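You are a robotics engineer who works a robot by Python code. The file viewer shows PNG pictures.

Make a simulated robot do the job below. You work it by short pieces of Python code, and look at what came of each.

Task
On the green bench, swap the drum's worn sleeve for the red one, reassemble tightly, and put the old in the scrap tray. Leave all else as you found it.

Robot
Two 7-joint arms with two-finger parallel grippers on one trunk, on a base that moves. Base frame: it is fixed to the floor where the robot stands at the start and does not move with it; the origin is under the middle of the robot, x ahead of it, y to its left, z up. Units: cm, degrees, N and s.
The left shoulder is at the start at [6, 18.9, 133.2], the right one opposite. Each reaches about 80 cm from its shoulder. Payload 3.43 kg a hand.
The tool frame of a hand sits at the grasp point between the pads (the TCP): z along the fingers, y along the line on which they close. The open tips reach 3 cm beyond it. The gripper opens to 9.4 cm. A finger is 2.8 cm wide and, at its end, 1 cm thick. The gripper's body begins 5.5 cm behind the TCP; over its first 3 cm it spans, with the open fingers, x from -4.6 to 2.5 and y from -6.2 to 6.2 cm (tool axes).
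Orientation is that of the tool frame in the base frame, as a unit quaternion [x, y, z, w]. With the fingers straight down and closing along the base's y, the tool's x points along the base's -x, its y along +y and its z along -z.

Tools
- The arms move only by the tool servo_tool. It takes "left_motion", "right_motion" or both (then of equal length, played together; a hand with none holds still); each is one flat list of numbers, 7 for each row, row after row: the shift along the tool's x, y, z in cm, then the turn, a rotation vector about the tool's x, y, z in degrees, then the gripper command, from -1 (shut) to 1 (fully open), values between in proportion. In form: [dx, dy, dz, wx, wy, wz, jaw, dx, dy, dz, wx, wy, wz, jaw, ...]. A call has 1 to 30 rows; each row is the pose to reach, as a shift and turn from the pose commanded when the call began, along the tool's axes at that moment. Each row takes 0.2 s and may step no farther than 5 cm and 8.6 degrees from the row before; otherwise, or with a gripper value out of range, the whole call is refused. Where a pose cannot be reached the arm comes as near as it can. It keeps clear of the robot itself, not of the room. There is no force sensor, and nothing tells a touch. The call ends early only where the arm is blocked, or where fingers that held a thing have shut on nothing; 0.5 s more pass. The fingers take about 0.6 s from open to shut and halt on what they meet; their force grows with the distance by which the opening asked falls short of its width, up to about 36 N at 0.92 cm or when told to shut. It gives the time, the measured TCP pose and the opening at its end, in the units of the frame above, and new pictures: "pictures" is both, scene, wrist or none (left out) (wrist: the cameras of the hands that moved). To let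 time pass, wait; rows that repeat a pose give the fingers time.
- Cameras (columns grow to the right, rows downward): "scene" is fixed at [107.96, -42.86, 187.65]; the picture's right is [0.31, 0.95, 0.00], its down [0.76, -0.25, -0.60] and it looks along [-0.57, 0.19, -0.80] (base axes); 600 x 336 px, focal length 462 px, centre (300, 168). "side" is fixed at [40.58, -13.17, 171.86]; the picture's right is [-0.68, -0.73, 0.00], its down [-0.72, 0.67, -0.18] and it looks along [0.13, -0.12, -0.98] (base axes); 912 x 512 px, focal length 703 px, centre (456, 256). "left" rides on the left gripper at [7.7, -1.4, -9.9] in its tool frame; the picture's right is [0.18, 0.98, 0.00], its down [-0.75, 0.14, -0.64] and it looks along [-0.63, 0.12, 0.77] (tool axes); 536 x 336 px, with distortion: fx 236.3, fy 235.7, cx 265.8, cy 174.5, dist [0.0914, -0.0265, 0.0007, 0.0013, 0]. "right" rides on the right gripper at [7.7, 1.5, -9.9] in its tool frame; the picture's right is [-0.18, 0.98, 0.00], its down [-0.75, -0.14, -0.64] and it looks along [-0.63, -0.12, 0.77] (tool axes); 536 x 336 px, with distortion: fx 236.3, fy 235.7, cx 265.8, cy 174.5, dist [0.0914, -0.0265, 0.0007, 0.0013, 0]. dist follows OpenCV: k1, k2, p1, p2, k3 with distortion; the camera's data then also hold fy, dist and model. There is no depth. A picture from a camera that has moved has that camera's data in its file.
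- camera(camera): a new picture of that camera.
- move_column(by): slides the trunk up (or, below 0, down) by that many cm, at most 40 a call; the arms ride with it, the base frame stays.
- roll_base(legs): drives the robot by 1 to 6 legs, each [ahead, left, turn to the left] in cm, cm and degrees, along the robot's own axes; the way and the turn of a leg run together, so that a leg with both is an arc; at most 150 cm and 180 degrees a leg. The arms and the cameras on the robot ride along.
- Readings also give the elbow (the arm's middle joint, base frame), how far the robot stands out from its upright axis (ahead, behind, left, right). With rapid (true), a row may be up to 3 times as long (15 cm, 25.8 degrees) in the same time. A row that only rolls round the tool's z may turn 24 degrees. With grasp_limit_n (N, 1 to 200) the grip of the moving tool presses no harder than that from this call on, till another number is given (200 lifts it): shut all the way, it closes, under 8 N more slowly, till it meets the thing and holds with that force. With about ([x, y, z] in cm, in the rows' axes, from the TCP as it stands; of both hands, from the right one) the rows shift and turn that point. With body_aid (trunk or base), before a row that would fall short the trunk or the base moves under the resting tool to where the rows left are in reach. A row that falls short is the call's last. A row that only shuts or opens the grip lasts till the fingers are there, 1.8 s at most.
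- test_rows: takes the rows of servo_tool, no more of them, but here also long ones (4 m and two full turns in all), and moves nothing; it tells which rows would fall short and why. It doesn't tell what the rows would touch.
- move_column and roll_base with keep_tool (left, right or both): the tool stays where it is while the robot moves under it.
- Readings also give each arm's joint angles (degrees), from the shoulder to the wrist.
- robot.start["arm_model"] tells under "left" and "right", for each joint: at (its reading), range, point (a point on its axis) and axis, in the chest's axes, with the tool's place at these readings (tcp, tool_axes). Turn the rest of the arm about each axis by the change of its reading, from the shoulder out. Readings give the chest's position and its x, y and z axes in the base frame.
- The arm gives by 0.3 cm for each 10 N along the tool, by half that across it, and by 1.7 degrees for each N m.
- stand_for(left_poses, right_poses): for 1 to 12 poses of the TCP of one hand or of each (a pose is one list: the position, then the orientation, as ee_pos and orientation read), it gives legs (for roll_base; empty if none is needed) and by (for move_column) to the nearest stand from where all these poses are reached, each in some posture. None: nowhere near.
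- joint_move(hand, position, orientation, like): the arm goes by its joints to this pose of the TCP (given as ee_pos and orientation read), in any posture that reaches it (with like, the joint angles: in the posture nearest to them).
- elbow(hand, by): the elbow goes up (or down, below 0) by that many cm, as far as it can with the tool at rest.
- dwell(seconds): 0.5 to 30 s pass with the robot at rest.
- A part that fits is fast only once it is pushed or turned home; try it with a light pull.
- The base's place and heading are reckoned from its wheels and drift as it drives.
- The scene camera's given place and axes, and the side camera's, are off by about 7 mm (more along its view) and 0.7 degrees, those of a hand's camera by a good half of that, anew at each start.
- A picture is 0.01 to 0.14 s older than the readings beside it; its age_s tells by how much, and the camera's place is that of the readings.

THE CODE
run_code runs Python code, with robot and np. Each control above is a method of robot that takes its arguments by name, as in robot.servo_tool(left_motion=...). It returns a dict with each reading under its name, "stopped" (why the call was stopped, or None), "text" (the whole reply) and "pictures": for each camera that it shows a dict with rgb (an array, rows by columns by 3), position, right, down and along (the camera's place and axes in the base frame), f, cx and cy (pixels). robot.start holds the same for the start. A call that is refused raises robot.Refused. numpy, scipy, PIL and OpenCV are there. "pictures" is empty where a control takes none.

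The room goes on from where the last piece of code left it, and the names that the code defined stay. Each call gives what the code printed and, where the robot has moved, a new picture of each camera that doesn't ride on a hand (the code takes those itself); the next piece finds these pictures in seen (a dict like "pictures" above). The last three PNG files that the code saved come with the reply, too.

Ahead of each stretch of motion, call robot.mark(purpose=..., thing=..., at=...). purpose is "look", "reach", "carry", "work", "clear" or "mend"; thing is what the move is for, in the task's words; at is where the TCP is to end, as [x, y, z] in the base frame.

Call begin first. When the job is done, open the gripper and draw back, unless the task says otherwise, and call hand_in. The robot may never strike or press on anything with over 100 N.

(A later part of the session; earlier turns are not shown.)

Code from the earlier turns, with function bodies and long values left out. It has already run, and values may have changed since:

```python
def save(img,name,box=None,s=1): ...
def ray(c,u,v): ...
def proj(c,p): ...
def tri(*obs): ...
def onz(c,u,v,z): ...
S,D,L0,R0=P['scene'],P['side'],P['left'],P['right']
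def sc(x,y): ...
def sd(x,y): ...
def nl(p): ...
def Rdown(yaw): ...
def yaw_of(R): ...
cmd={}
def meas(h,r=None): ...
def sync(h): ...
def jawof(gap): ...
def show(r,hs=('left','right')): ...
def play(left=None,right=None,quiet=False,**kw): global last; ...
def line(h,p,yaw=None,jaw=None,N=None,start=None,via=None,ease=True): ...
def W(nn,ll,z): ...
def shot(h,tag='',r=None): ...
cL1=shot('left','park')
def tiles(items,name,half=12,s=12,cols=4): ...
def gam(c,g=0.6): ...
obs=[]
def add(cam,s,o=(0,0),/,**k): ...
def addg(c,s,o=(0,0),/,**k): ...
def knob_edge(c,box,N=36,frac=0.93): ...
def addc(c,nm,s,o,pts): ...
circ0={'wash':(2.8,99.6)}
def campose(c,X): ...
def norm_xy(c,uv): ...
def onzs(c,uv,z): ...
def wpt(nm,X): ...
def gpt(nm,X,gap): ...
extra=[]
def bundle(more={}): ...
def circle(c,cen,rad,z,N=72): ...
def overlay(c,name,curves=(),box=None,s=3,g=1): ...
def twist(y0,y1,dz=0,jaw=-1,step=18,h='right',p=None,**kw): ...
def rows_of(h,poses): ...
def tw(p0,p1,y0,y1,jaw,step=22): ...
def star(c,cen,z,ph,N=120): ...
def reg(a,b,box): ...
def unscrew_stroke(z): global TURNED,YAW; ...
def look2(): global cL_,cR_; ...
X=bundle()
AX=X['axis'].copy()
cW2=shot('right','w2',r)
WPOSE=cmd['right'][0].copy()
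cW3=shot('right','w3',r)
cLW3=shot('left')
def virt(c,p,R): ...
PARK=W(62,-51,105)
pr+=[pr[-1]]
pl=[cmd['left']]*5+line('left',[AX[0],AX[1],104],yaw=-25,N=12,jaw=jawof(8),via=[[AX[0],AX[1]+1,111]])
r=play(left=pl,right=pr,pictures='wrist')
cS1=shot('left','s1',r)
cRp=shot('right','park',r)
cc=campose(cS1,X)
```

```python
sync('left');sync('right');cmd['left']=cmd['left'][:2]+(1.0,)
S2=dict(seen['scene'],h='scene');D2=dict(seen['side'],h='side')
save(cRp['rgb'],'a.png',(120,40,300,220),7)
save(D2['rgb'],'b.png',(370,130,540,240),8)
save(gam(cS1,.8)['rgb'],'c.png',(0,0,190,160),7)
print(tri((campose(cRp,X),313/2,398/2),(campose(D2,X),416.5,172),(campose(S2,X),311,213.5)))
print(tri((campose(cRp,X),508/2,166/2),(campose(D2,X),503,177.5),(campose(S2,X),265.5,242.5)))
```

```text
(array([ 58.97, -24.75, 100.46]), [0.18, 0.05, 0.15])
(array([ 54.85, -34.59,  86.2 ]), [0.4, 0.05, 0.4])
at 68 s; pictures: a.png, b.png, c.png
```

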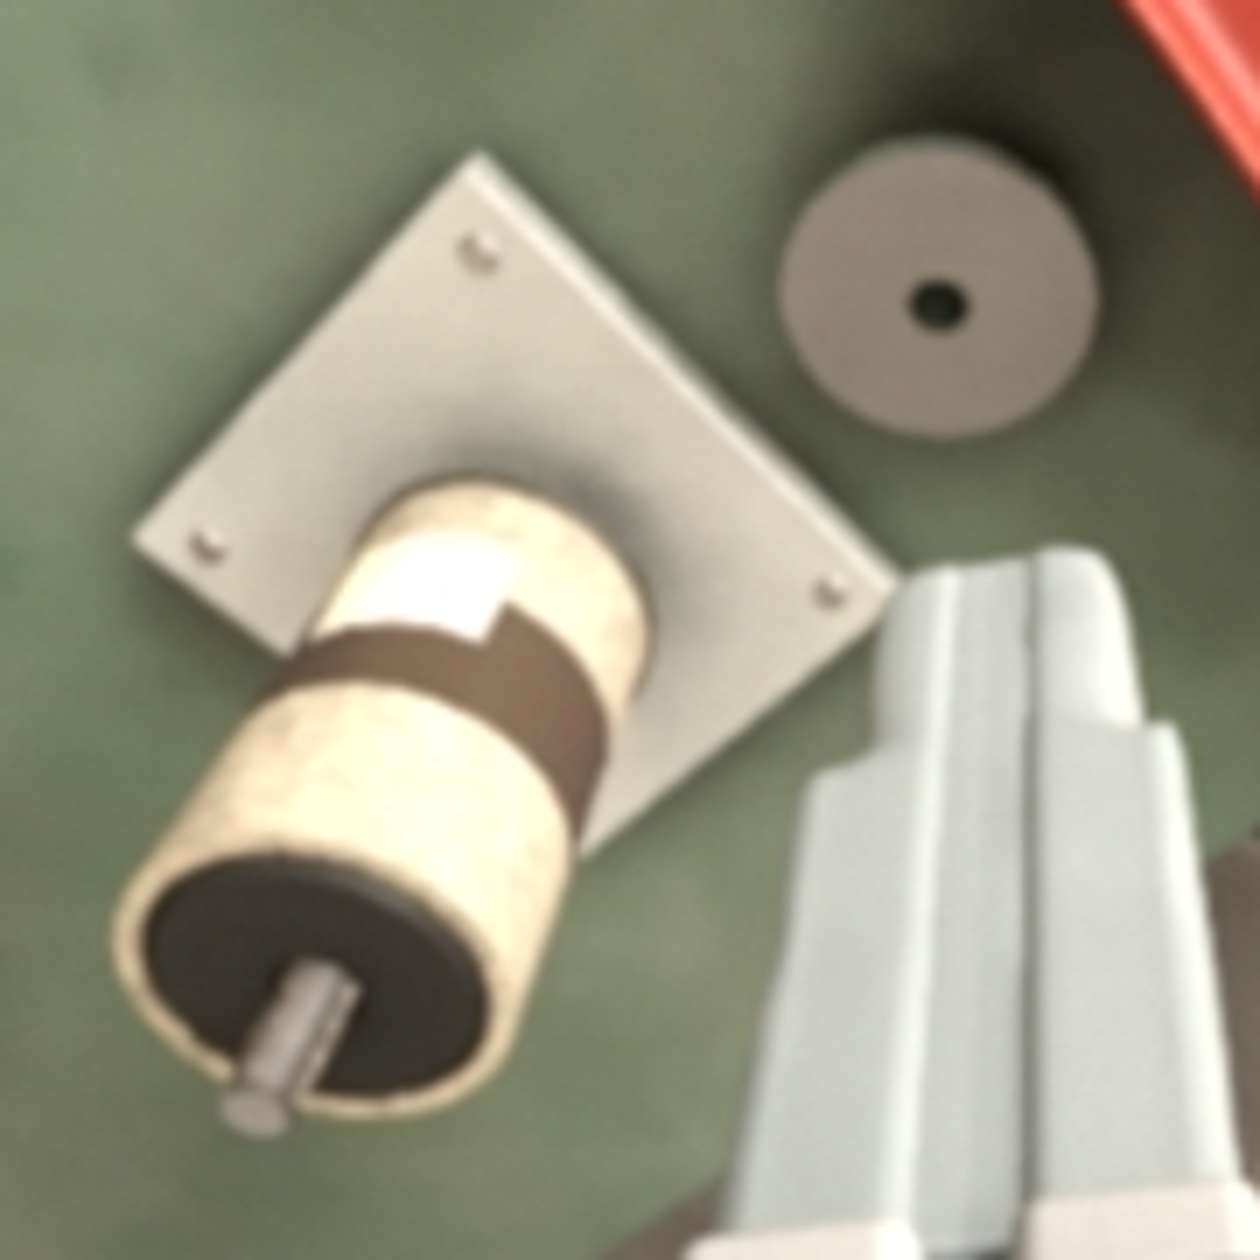

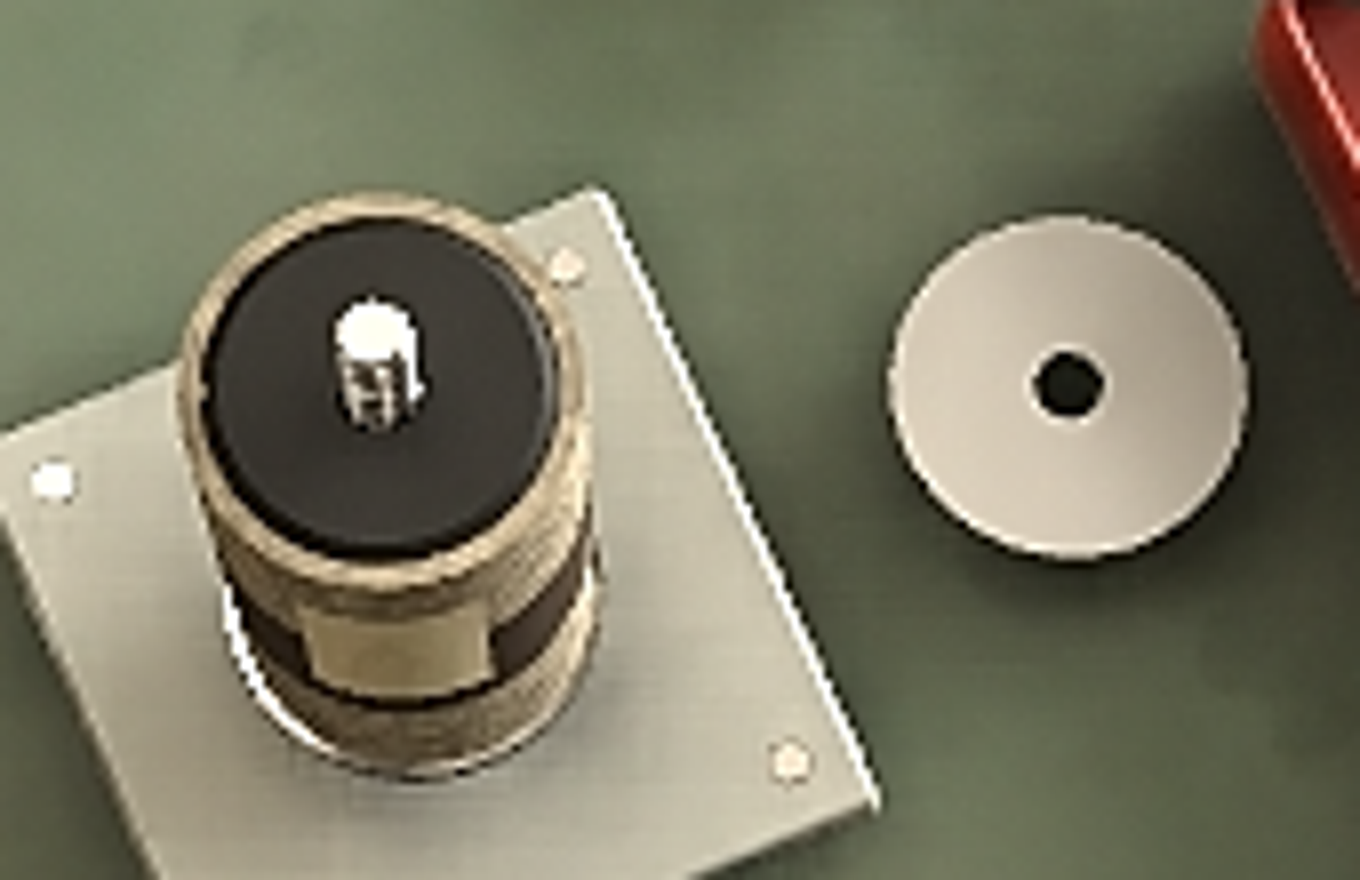

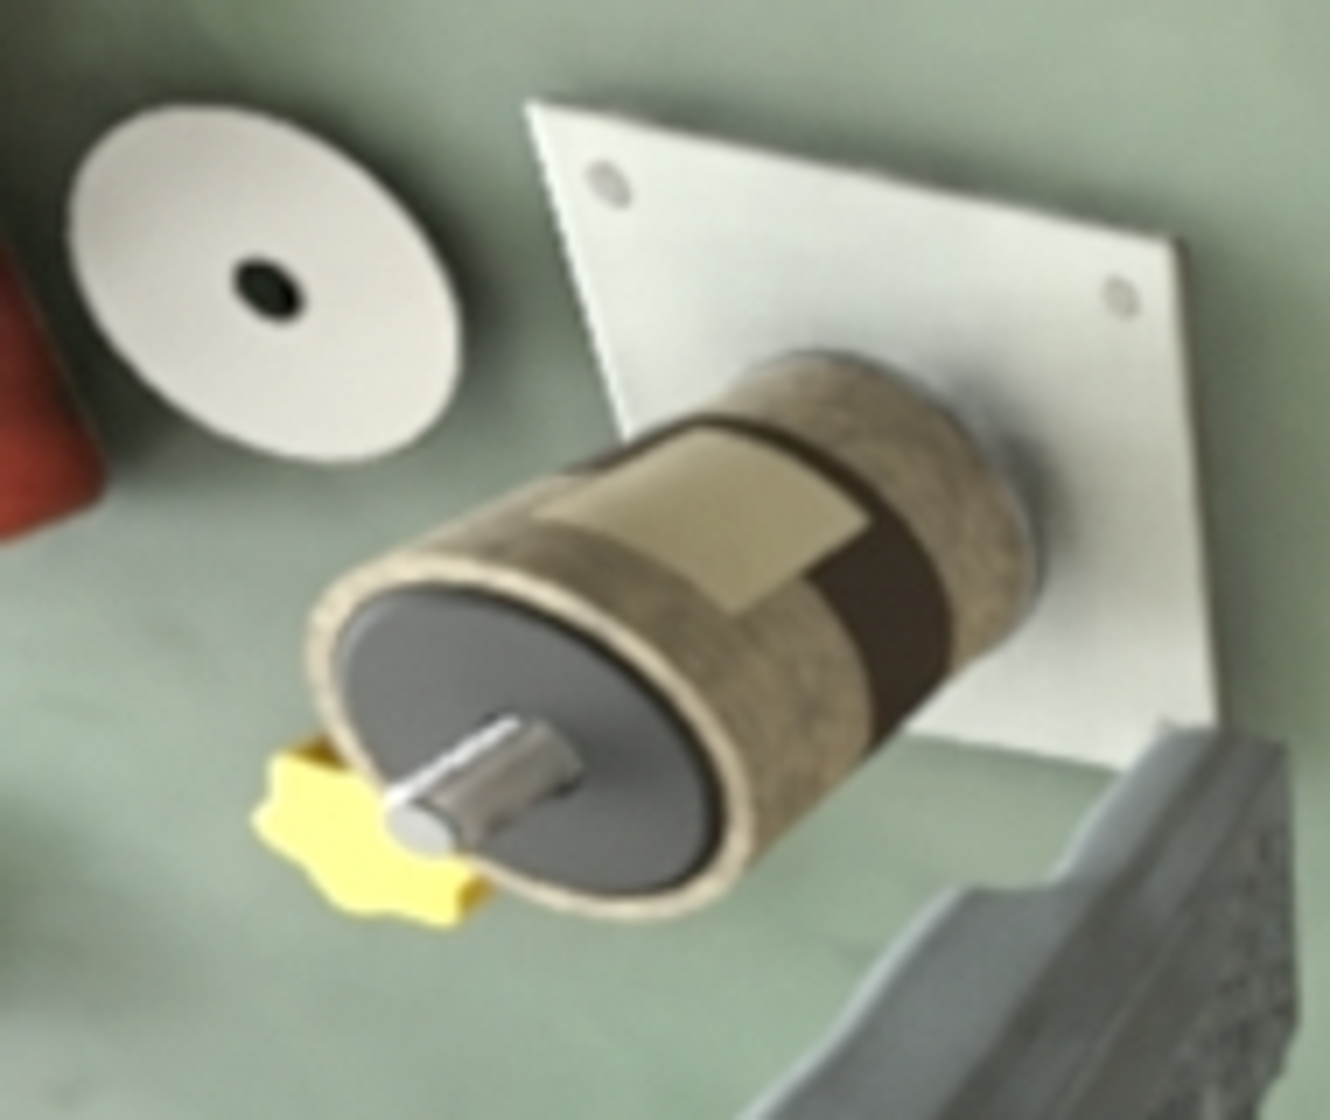

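```python
add(cRp,7,(120,40),d=(478,160),c=(132,540),sd=(479,252),sc=(208,545),sa=(830,592),WH=(939,306),ST=(255,1112))
add(cS1,7,a=(526,101),b=(1172,242),sa=(609,184),sb=(1121,297),WH=(268,290),ST=(420,829))
add(D,8,(370,130),WH=(1069,385),ST=(374,330))
addc(cRp,'slv',7,(120,40),[(110,938),(130,878),(140,1010),(200,1075),(380,1119),(470,1093),(518,1020)])
addc(cRp,'slvi',7,(120,40),[(142,935),(185,872),(280,851),(380,877),(460,940),(491,1010),(455,1078),(375,1101),(215,1058),(165,1000)])
addc(cS1,'slv',7,(0,0),[(305,655),(330,588),(400,553),(520,575),(660,672),(738,775),(750,850),(715,905),(640,919),(540,895),(335,745)])
addc(cS1,'slvi',7,(0,0),[(333,662),(360,602),(420,583),(520,600),(640,680),(712,765),(724,830),(690,884),(620,896),(540,877),(362,745)])
addc(D,'slv',8,(370,130),[(176,390),(380,188),(588,390),(238,245),(525,245),(385,592)])
addc(D,'slvi',8,(370,130),[(201,390),(380,214),(562,390),(385,563)])
circ0.update(slv=(2.72,98),slvi=(2.42,98))
fobs=[] # free circles
def addf(c,nm,s,o,pts): fobs.append((c,np.array(pts)/s+o,nm))
addf(cS1,'red',5,(130,0),[(665,815),(690,760),(765,731),(835,755),(858,805),(830,865),(755,890),(690,868)])
addf(cL1,'red',6,(130,90),[(659,445),(690,378),(775,350),(858,380),(888,440),(858,512),(775,540),(690,510)])
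addf(D,'red',7,(160,170),[(170,385),(215,268),(345,206),(470,250),(521,370),(465,497),(335,548),(218,495)])
addf(cRp,'red',2,(0,0),[(25,440),(50,467),(90,477),(120,470)])
def fres(X,C):
    out=[]
    for c,uv,nm in fobs:
        p,s=onzs(C(c),uv,X[nm][2]);out.append((np.hypot(*(p[:,:2]-X[nm][:2]).T)-X[nm][3])*c['f']/s/0.8)
    out.append((X['ST'][:2]-X['axis'])/0.01)
    return np.concatenate(out)
extra[:]=[fres]
MORE=dict(WH=([54.8,-34.7,85.2],[3]*3),ST=([59,-24.7,100.4],[3]*3),red=([71.5,-4.7,95,2.72],[3,3,3,1]))
X=bundle(MORE);AX=X['axis'].copy()
Dc=campose(D,X)
TR=np.array([onz(Dc,*uv,87.3) for uv in [(527,125),(647,75),(707,193),(583,248)]]);print(TR,TR.mean(0))
```

```text
left [ 0.1  -0.13  0.1   0.1   0.06 -0.12] +- [0.02 0.06 0.08 0.08 0.09 0.07]
right [ 0.01 -0.06  0.12  0.09 -0.06 -0.25] +- [0.02 0.06 0.08 0.07 0.07 0.06]
scene [ 0.42  0.55  0.33 -0.   -0.61 -0.53] +- [0.46 0.46 0.53 0.24 0.24 0.27]
side [-0.04  0.26  1.02 -0.13  0.11 -0.67] +- [0.17 0.17 0.2  0.12 0.11 0.13]
odo [ 0.18 -0.07  0.68] +- [0.13 0.27 0.41]
axis [ 59.01 -24.73] +- [0.02 0.02]
knob [101.9    1.98   0.16  11.44] +- [0.1  0.02 0.01 0.67]
plate [ 84.96 -18.57   5.42   4.39] +- [0.11 0.09 0.01 0.01]
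tip [1.38 2.93 0.08] +- [0.02 0.09 0.02]
bolt [ 2.3   2.2   4.02 -6.36  2.27  4.73 -5.51] +- [0.07 0.03 0.05 0.1  0.07 0.05 0.11]
wash [ 2.82 98.32] +- [0.01 0.1 ]
boss [ 1.42 99.1 ] +- [0.03 0.12]
stud [  0.41 100.33] +- [0.04 0.12]
slv [ 2.75 97.88] +- [0.02 0.11]
slvi [ 2.38 97.85] +- [0.02 0.11]
WH [ 54.38 -34.12  86.03] +- [0.06 0.05 0.15]
ST [ 59.02 -24.73 100.39] +- [0.02 0.02 0.11]
red [71.41 -4.75 94.83  2.77] +- [0.07 0.05 0.13 0.02]
rms [1.31, 0.84, 0.5, 0.49]
[[ 57.64 -41.12  87.3 ]
 [ 52.25 -56.92  87.3 ]
 [ 36.4  -51.44  87.3 ]
 [ 41.73 -35.39  87.3 ]] [ 47.   -46.21  87.3 ]
at 68 s; pictures: none, as the robot has not moved
```

```python
cR_=shot('right');cL_=shot('left');D3=dict(robot.camera(camera='side')['pictures']['side'],h='side');S3=dict(robot.camera(camera='scene')['pictures']['scene'],h='scene')
print(cR_['position']-cRp['position'],cL_['position']-cS1['position'])
save(cR_['rgb'],'a.png',(120,40,300,220),7)
save(gam(cL_,.8)['rgb'],'b.png',(0,0,190,160),7)
save(S3['rgb'],'c.png',(230,200,340,300),10)
```

```text
[-0.1  -0.11 -0.04] [ 0.   -0.02 -0.06]
at 68 s; pictures: a.png, b.png, c.png
```

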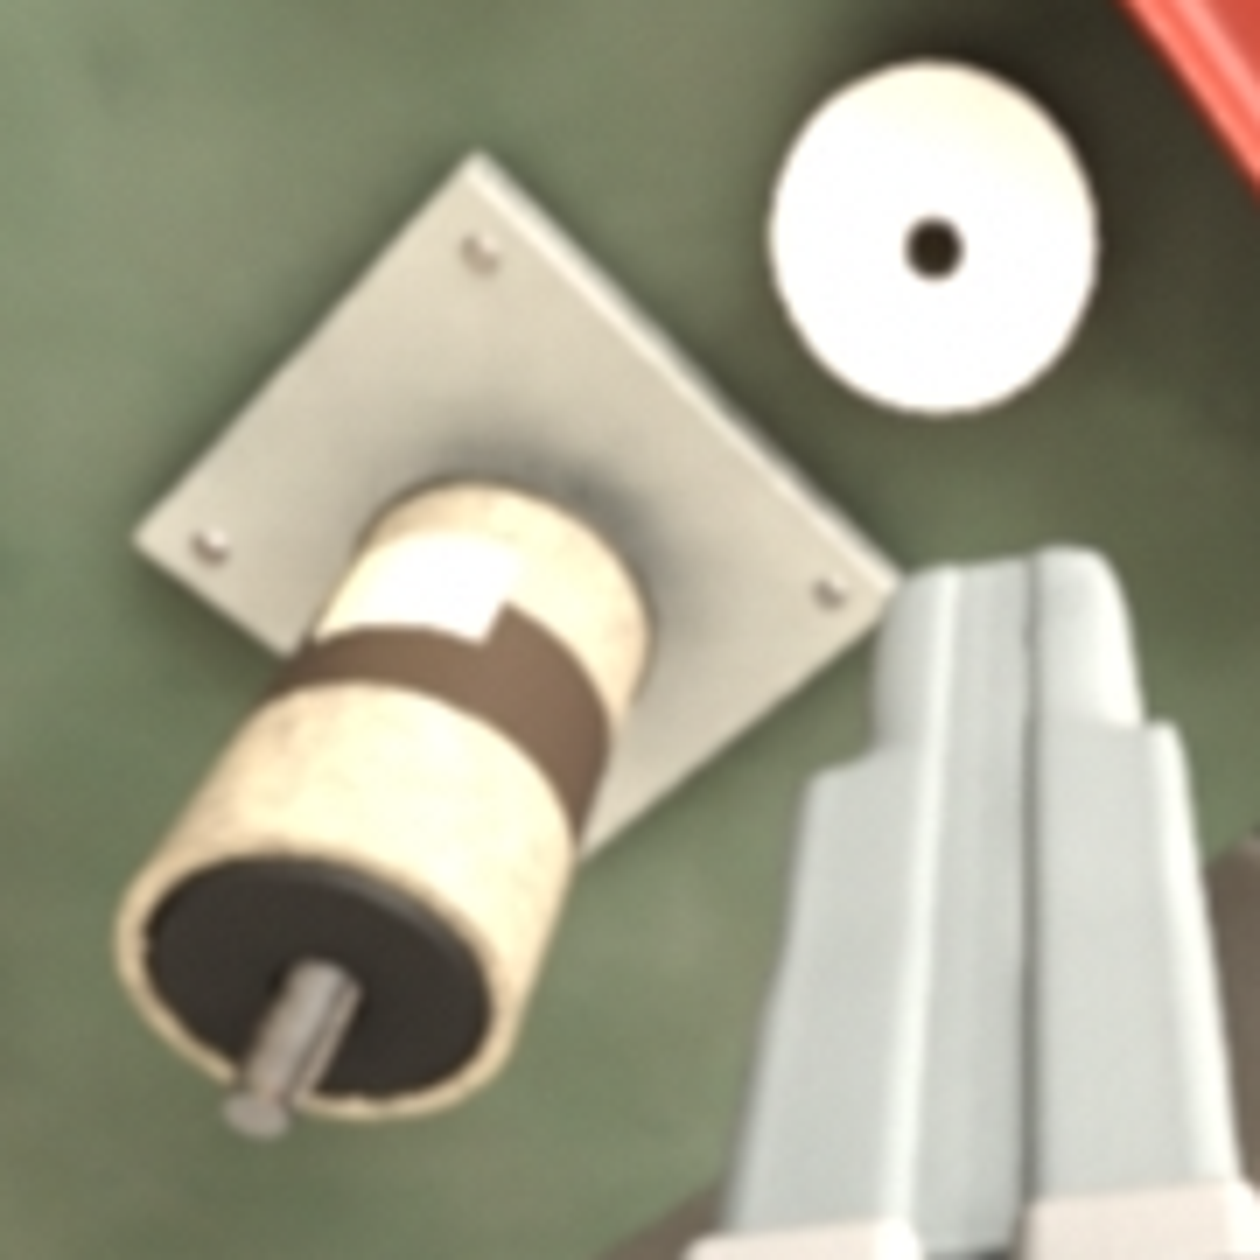

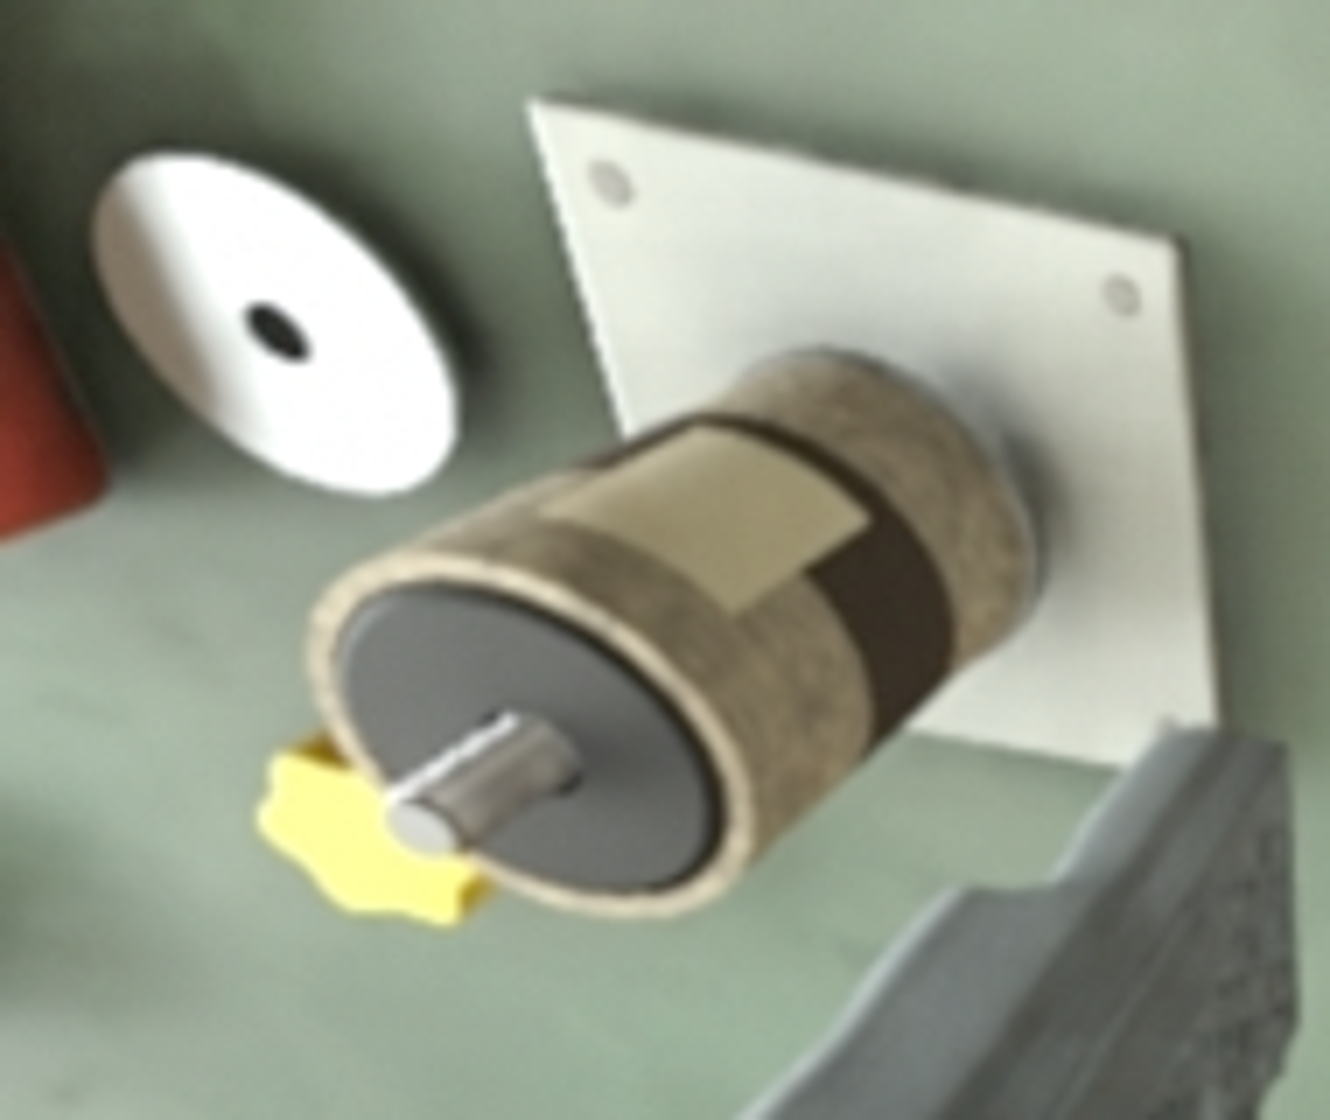

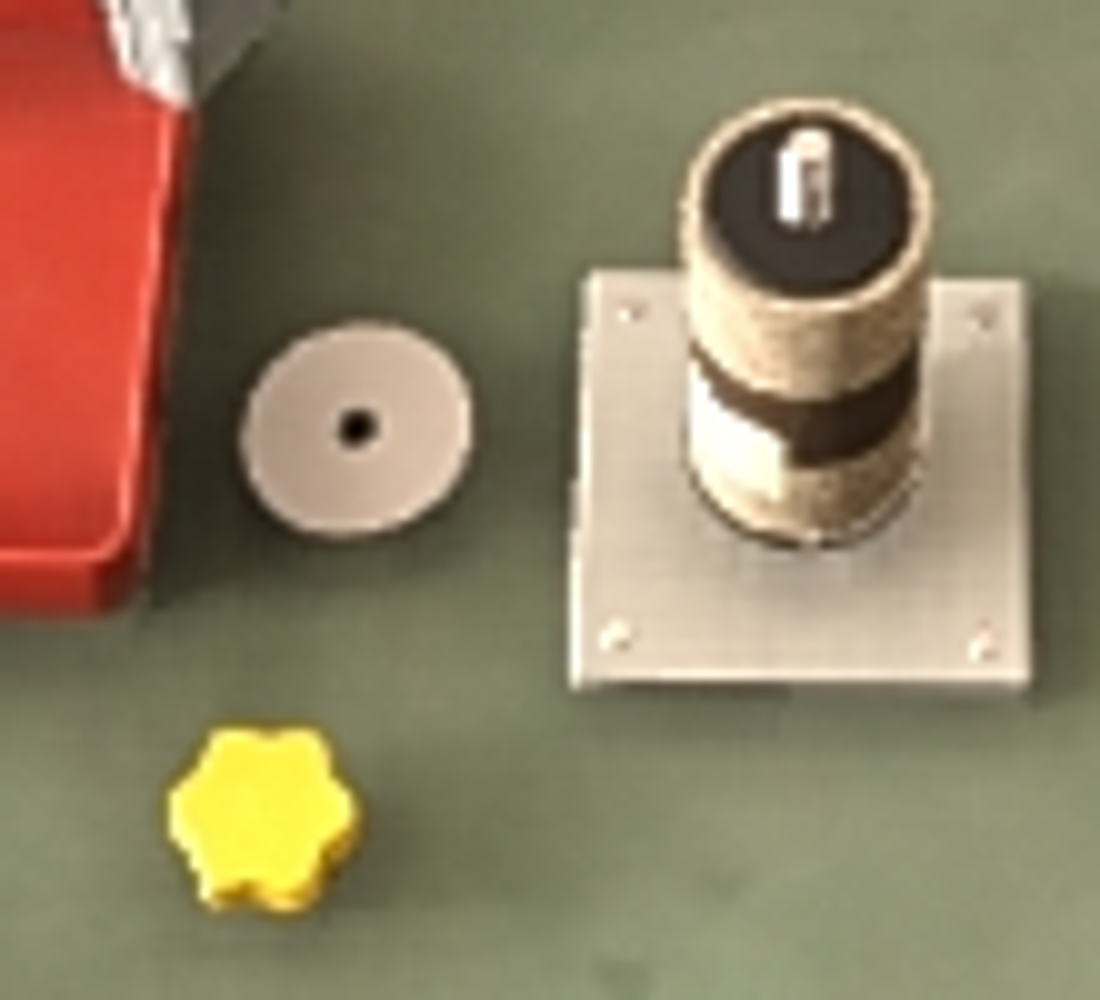

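```python
obs[:]=[o for o in obs if not(o[3]=='WH' and o[0] is not D)]
add(cRp,7,(120,40),WH=(934,248));add(cS1,7,WH=(276,333));add(S,10,(230,200),WH=(356,428))
X=bundle(MORE);AX=X['axis'].copy()
offR=np.array([0.07,-0.23,0])
robot.mark(purpose='reach',thing="the worn sleeve",at=[float(AX[0]),float(AX[1]),96.5])
pa=np.array([*AX,104.3])+offR
path=line('right',pa,yaw=131,N=7,via=[[pa[0],pa[1]-1,107]])
path=[(p,R,min(jawof(7.6),-1+0.45*(i+1))) for i,(p,R,j) in enumerate(path)]
path+=line('right',np.array([*AX,96.5])+offR,N=6,start=path[-1])
r=play(right=path,pictures='wrist');cO1=shot('right','o1',r)
cc=campose(cO1,X);overlay(cO1,'a.png',[circle(cc,AX,2.75,97.88)],(130,0,400,260),4)
```

```text
left [ 0.1  -0.12  0.1   0.11  0.06 -0.11] +- [0.02 0.06 0.08 0.08 0.09 0.07]
right [ 0.01 -0.06  0.12  0.1  -0.05 -0.26] +- [0.02 0.06 0.08 0.07 0.07 0.06]
scene [ 0.38  0.56  0.55 -0.02 -0.59 -0.52] +- [0.45 0.46 0.51 0.24 0.24 0.25]
side [-0.04  0.32  0.94 -0.08  0.12 -0.75] +- [0.17 0.17 0.19 0.12 0.11 0.13]
odo [ 0.18 -0.08  0.68] +- [0.13 0.27 0.41]
axis [ 59.01 -24.73] +- [0.02 0.02]
knob [101.9    1.98   0.16  11.46] +- [0.1  0.02 0.01 0.67]
plate [ 84.96 -18.56   5.42   4.39] +- [0.11 0.09 0.01 0.01]
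tip [1.38 2.92 0.08] +- [0.02 0.09 0.02]
bolt [ 2.3   2.2   4.02 -6.36  2.27  4.73 -5.51] +- [0.07 0.03 0.05 0.11 0.07 0.05 0.11]
wash [ 2.82 98.32] +- [0.01 0.11]
boss [ 1.42 99.09] +- [0.03 0.12]
stud [  0.41 100.33] +- [0.04 0.12]
slv [ 2.75 97.88] +- [0.02 0.11]
slvi [ 2.39 97.84] +- [0.02 0.11]
WH [ 54.9  -34.74  85.54] +- [0.04 0.04 0.13]
ST [ 59.01 -24.73 100.38] +- [0.02 0.02 0.11]
red [71.4  -4.74 94.83  2.77] +- [0.07 0.05 0.13 0.02]
rms [0.84, 0.84, 0.5, 0.48]
t 70.9 stopped None
  right [ 59.18 -24.88  96.51] yaw 130.7 gap 7.64 err [0.1  0.08 0.01] [ 0.2   0.16 -0.29] q [-31.6, 55.0, 29.6, 73.1, 0.6, 22.3, -118.5]
at 71 s; pictures: scene, side, a.png
```

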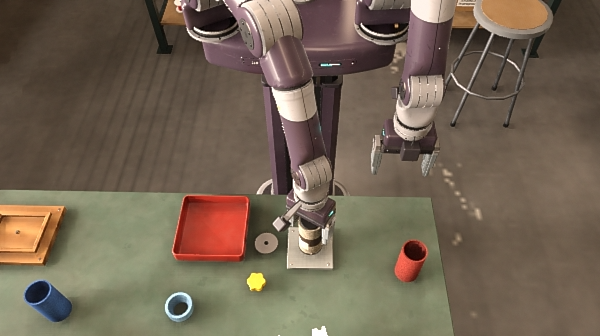

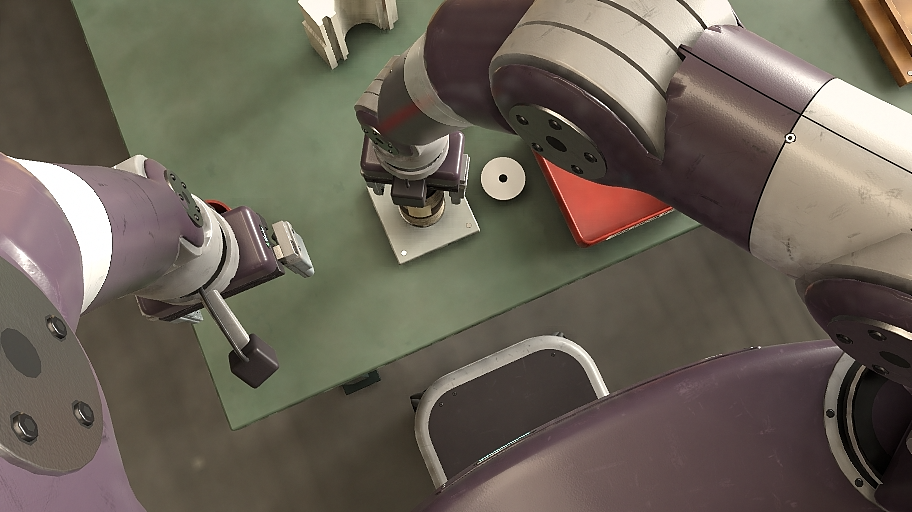

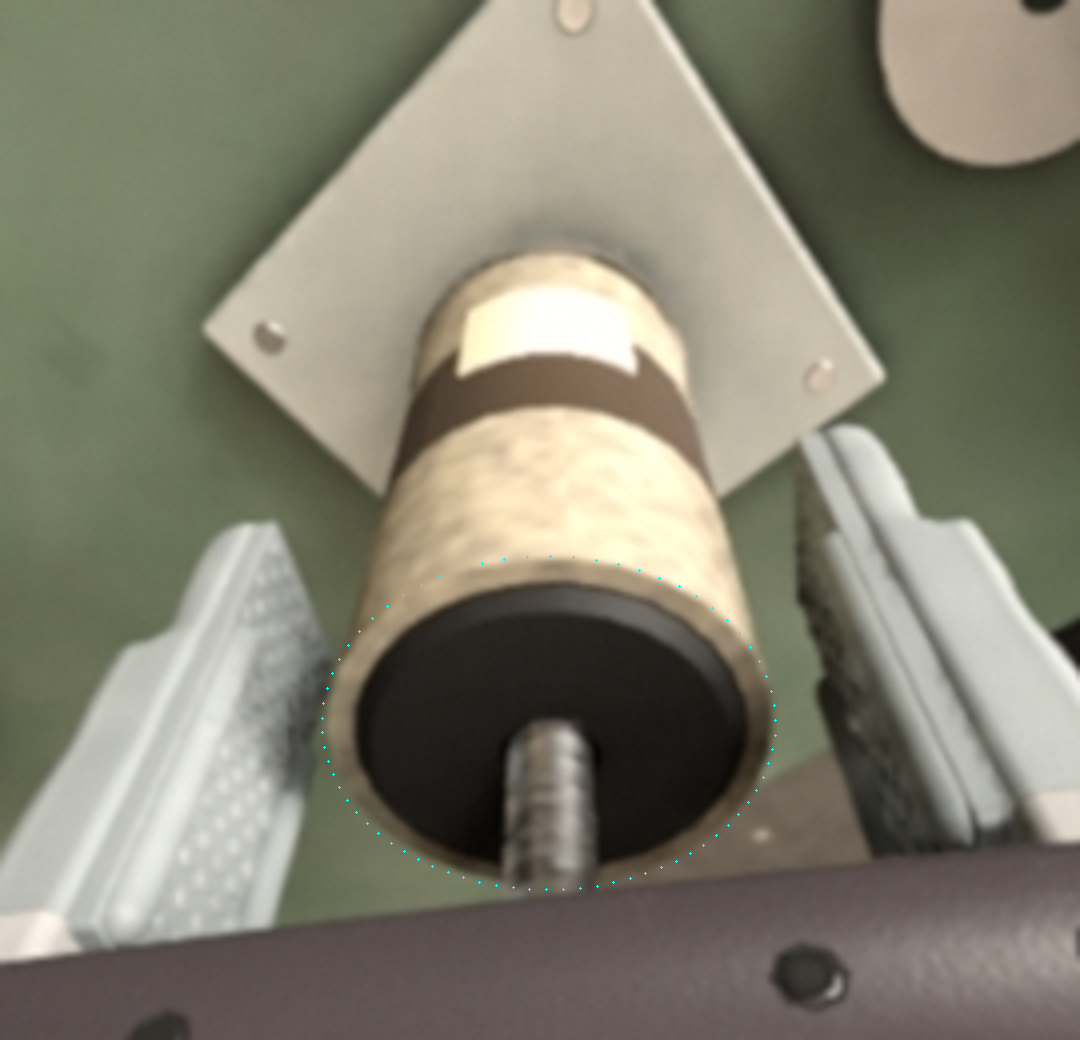

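```python
TP=np.array([47.2,-46.0])
robot.mark(purpose='carry',thing="the worn sleeve (off the drum, into the scrap tray)",at=[47.2,-46.0,93.7])
p1=cmd['right'][0]+[-0.14,0.12,0];Ro=Rdown(131)
rows=[(p1,Ro,jawof(6.4)),(p1,Ro,-1)]
rows+=line('right',p1+[0,0,1.5],N=3,start=rows[-1],ease=False)
r=play(right=rows,grasp_limit_n=25,pictures='wrist');cO2=shot('right','o2',r)
if not r['stopped'] and meas('right')[0][2]-cmd['right'][0][2]>-0.5:
    r=play(right=line('right',p1+[0,0,15.5],N=12),pictures='wrist')
cO3=shot('right','o3',r);cL_=shot('left')
save(np.hstack([cO2['rgb'][:260,160:380],cO3['rgb'][:260,160:380]]),'a.png',None,3)
save(gam(cL_,.8)['rgb'],'b.png',(0,0,190,220),5)
```

```text
t 72.8 stopped None
  right [ 59.03 -24.82  97.87] yaw 131.2 gap 5.42 err [ 0.09  0.02 -0.13] [0.1  0.21 0.23] q [-31.8, 52.3, 29.9, 75.1, 0.0, 22.8, -118.3]
t 75.6 stopped None
  right [ 59.08 -24.91 112.13] yaw 131.2 gap 5.42 err [ 0.14 -0.07  0.13] [0.1  0.21 0.23] q [-31.7, 32.4, 25.9, 85.9, 0.0, 35.9, -118.4]
at 76 s; pictures: scene, side, a.png, b.png
```

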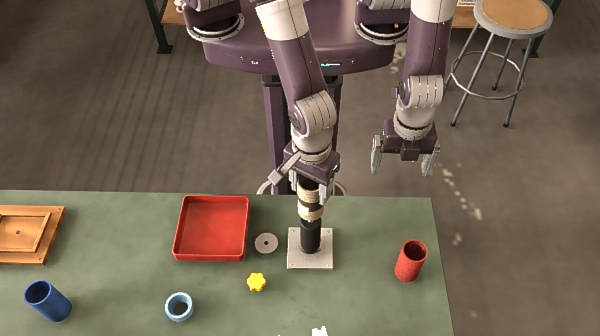

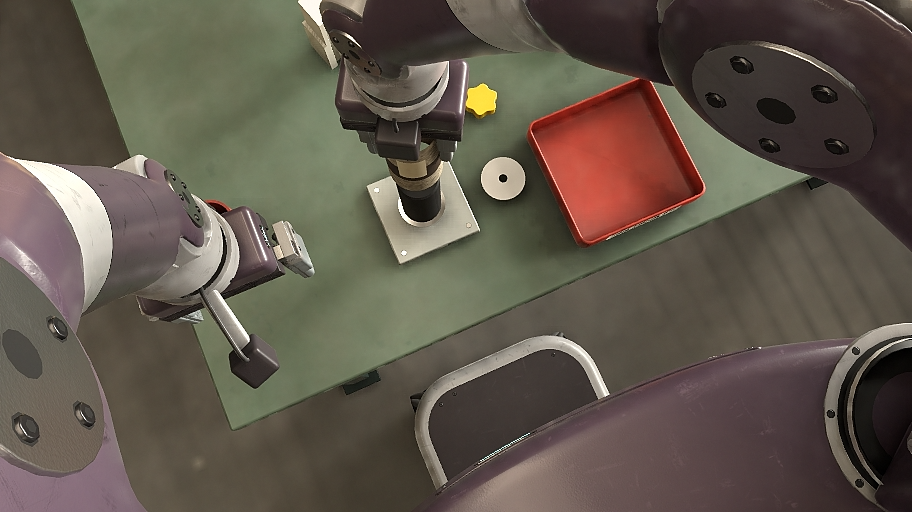

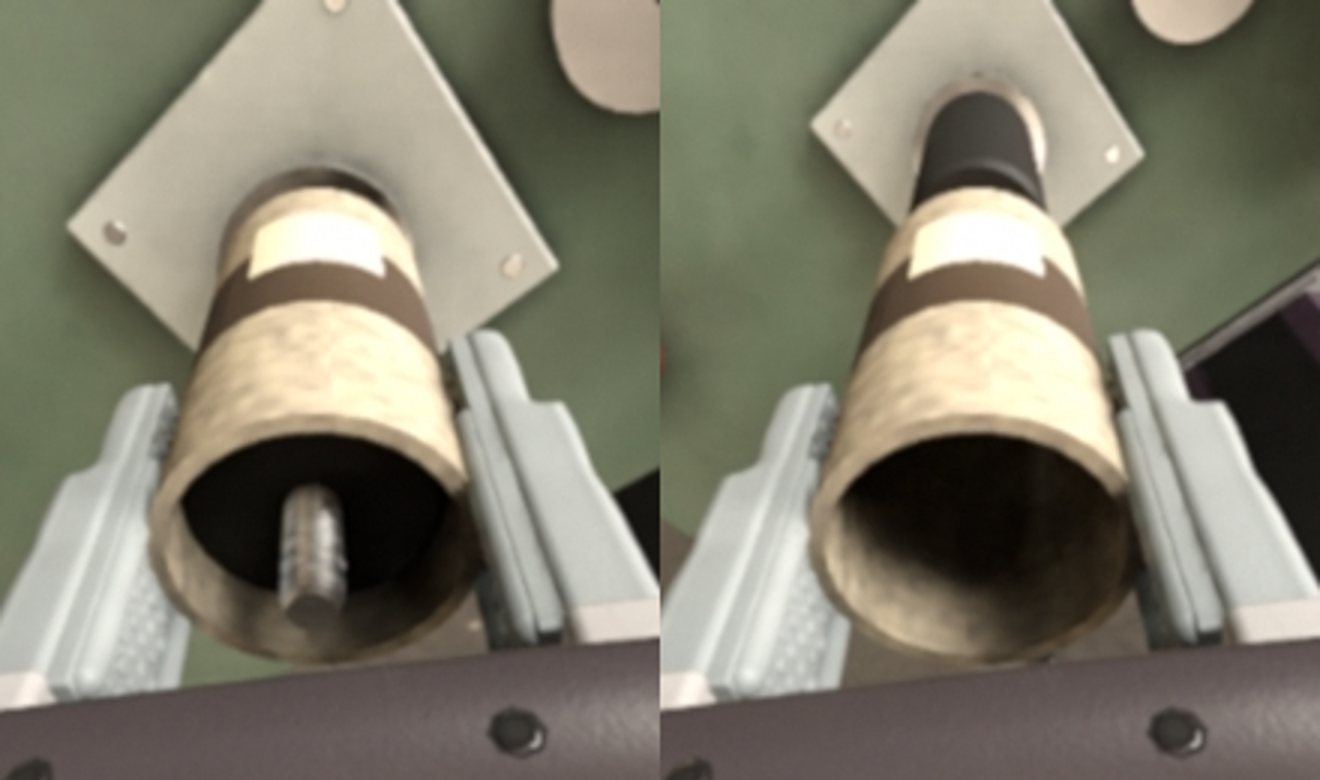

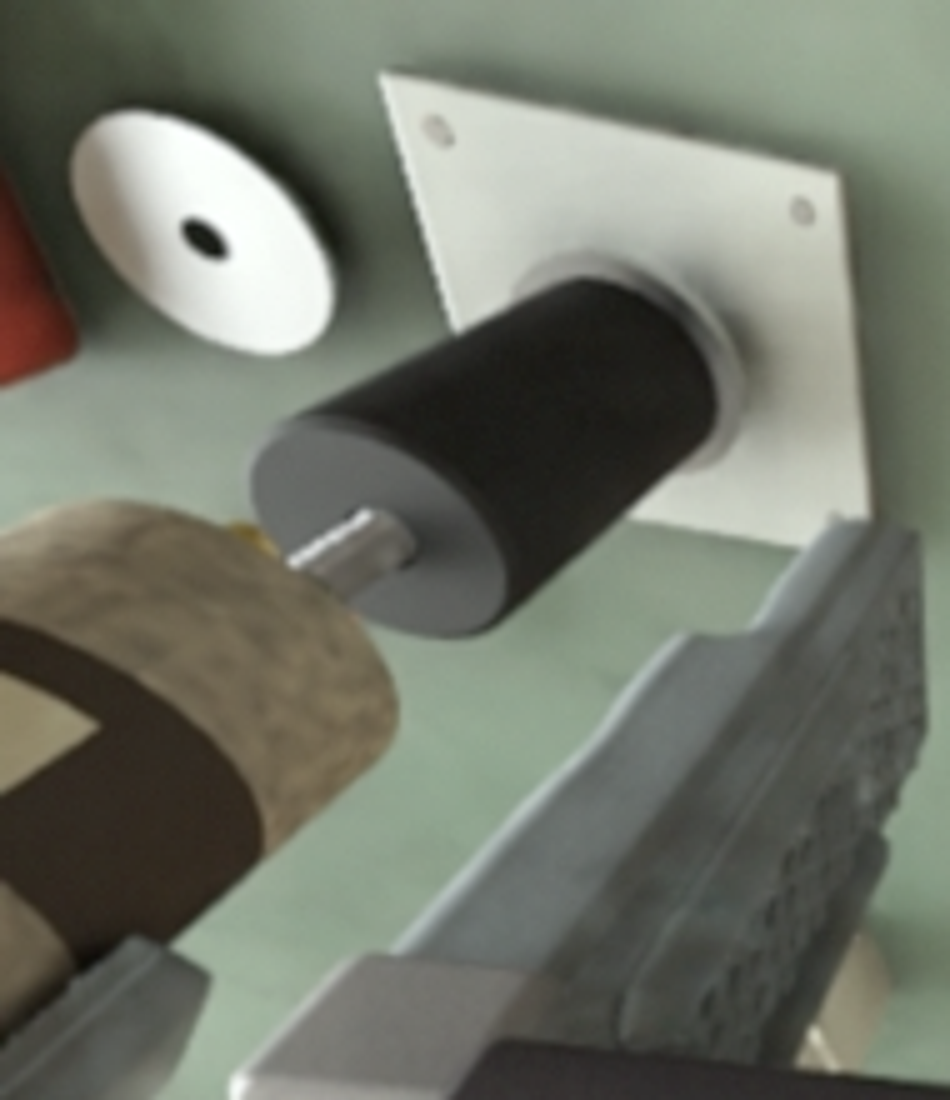

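```python
TP=np.array([46.2,-48.0]);RED=X['red'][:2].copy()
robot.mark(purpose='carry',thing="the worn sleeve (into the scrap tray)",at=[46.2,-48.0,93.7])
pr=line('right',[*TP,95.2],yaw=120,N=17,via=[[TP[0]+2,TP[1]+4,113],[*TP,110]])
pr+=[(np.array([*TP,z]),Rdown(120),-1) for z in (94.5,94.0,93.65)]
pl=line('left',[*RED,99.8],yaw=-22,N=len(pr),jaw=jawof(8),via=[[*RED,109]])
r=play(right=pr,left=pl,pictures='wrist');cO4=shot('right','o4',r);cN1=shot('left','n1',r)
save(cO4['rgb'],'a.png',None,2)
cc=campose(cN1,X);overlay(cN1,'b.png',[circle(cc,RED,2.75,94.83),circle(cc,RED,2.75,84.15)],(130,0,400,240),5)
```

```text
t 80.6 stopped None
  left [71.38 -4.89 99.73] yaw -22.3 gap 8.2 err [-0.02 -0.15 -0.07] [ 0.09 -0.13 -0.26] q [10.1, 50.4, 26.0, 81.2, -0.4, 22.3, -13.1]
  right [ 46.26 -48.25  93.84] yaw 120.3 gap 5.42 err [ 0.06 -0.25  0.19] [-0.1   0.06  0.25] q [6.7, 43.4, 47.7, 85.7, -0.8, 3.1, -145.0]
at 81 s; pictures: scene, side, a.png, b.png
```

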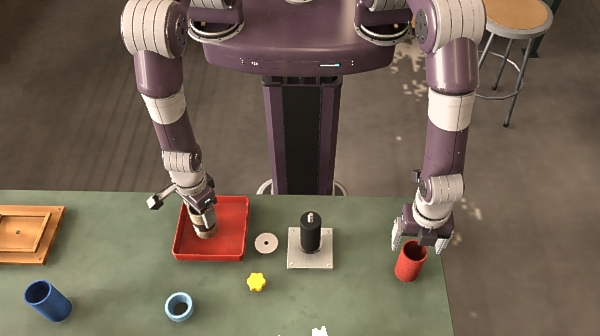

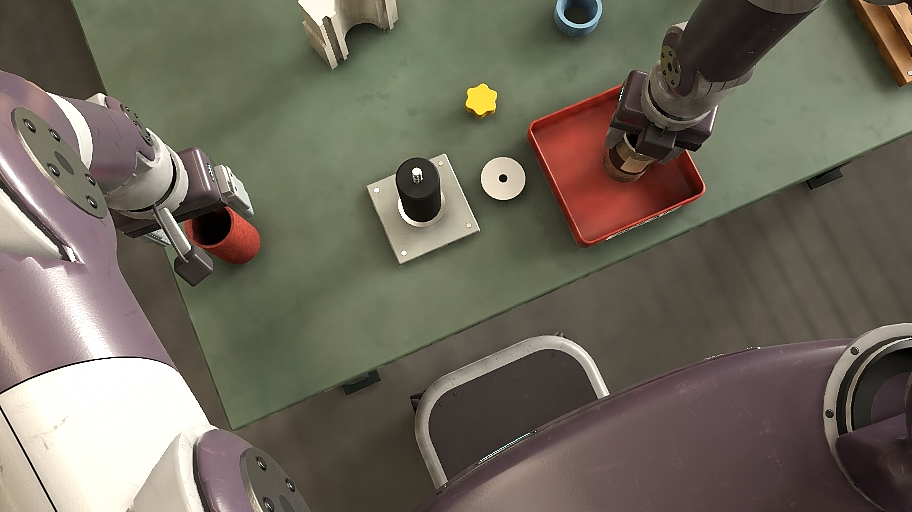

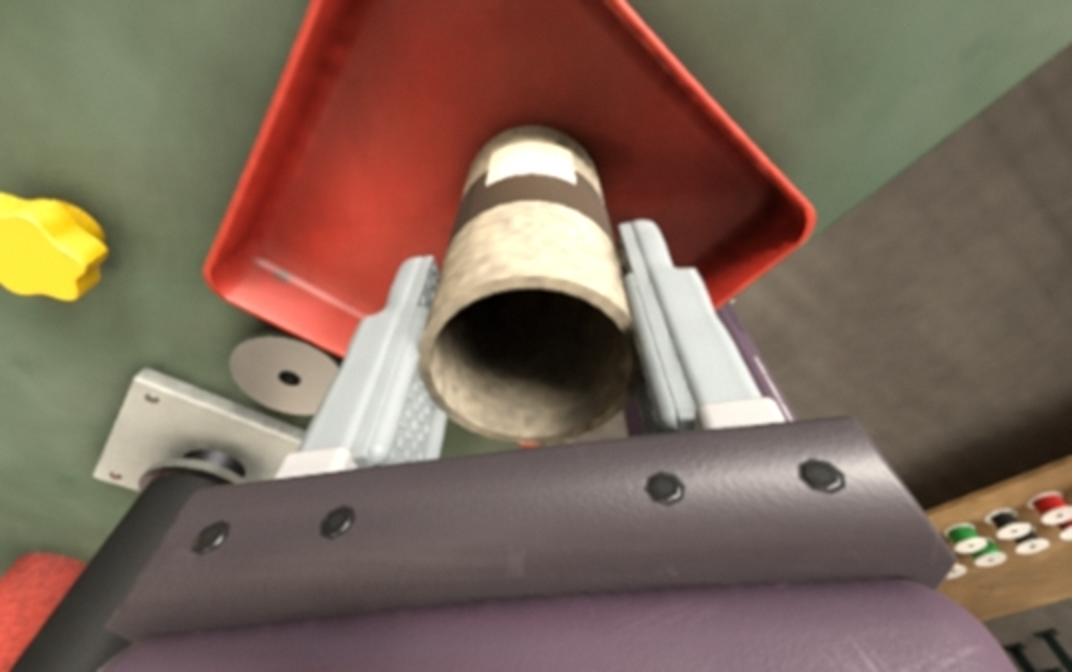

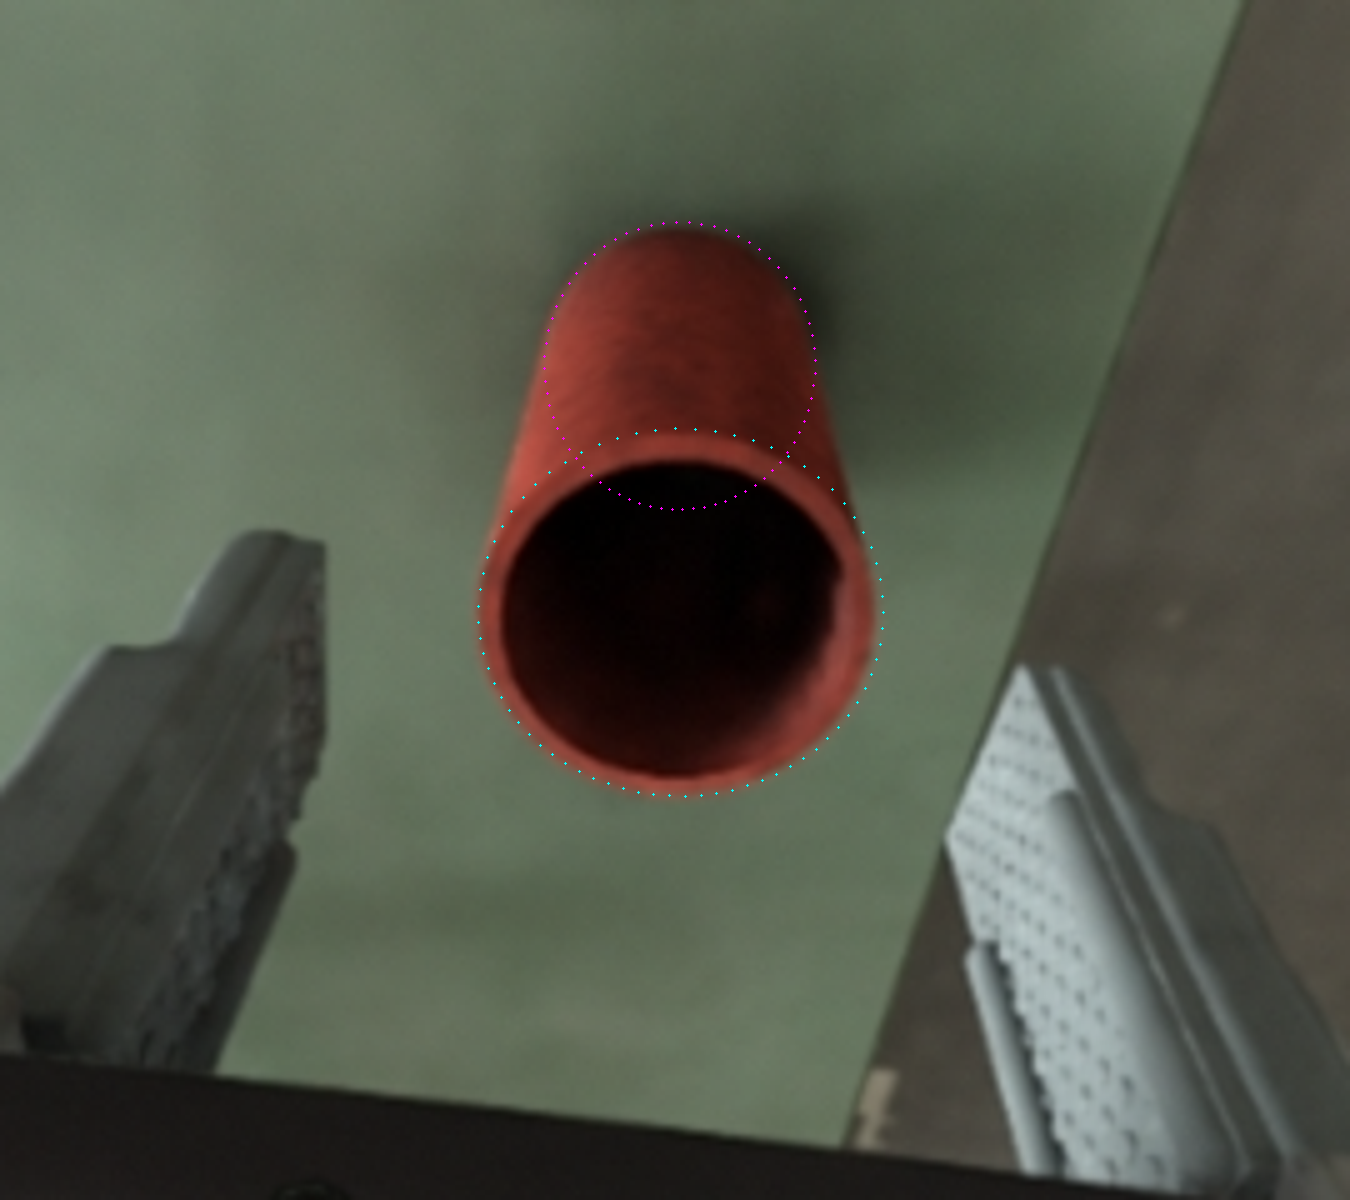

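```python
for pk_ in ([49,-44.5,106],[49,-44.5,110]):
  for yw in (105,120,135):
    print(pk_,yw,proj(virt(cW3,np.array(pk_),Rdown(yw)),[[*AX,102],[*AX,98],[*AX,87]]).ravel())
addf(cN1,'red',5,(130,0),[(475,615),(500,530),(680,431),(855,525),(879,615),(830,735),(680,798),(530,740)])
X=bundle(MORE);AX=X['axis'].copy();RED=X['red'][:2].copy()
```

```text
[49, -44.5, 106] 105 [165.36 273.96 176.23 243.39 196.44 185.52]
[49, -44.5, 106] 120 [111.97 257.3  129.93 225.97 162.47 168.22]
[49, -44.5, 106] 135 [ 51.56 230.07  79.37 198.3  127.98 142.05]
[49, -44.5, 110] 105 [176.23 243.39 184.88 218.81 201.62 170.39]
[49, -44.5, 110] 120 [129.93 225.97 144.   201.19 170.63 153.45]
[49, -44.5, 110] 135 [ 79.37 198.3  100.7  173.8  139.77 128.14]
left [ 0.1  -0.12  0.1   0.1   0.04 -0.09] +- [0.02 0.06 0.08 0.08 0.08 0.07]
right [ 0.01 -0.06  0.12  0.09 -0.06 -0.25] +- [0.02 0.06 0.08 0.07 0.07 0.06]
scene [ 0.37  0.56  0.58 -0.01 -0.58 -0.5 ] +- [0.45 0.46 0.5  0.24 0.23 0.25]
side [-0.07  0.31  0.99 -0.09  0.13 -0.7 ] +- [0.16 0.17 0.17 0.12 0.11 0.11]
odo [ 0.19 -0.08  0.68] +- [0.13 0.27 0.41]
axis [ 59.01 -24.74] +- [0.02 0.02]
knob [101.9    1.98   0.16  11.42] +- [0.1  0.02 0.01 0.66]
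plate [ 84.97 -18.58   5.42   4.39] +- [0.11 0.09 0.01 0.01]
tip [1.38 2.92 0.08] +- [0.02 0.09 0.02]
bolt [ 2.3   2.2   4.02 -6.36  2.27  4.72 -5.51] +- [0.07 0.03 0.04 0.11 0.07 0.05 0.11]
wash [ 2.82 98.33] +- [0.01 0.1 ]
boss [ 1.42 99.1 ] +- [0.03 0.12]
stud [  0.41 100.34] +- [0.04 0.12]
slv [ 2.75 97.88] +- [0.02 0.11]
slvi [ 2.38 97.85] +- [0.02 0.11]
WH [ 54.9  -34.74  85.55] +- [0.04 0.04 0.13]
ST [ 59.01 -24.74 100.39] +- [0.02 0.02 0.11]
red [71.41 -4.78 94.84  2.76] +- [0.05 0.03 0.13 0.02]
rms [0.84, 0.84, 0.5, 0.47]
at 81 s; pictures: none, as the robot has not moved
```

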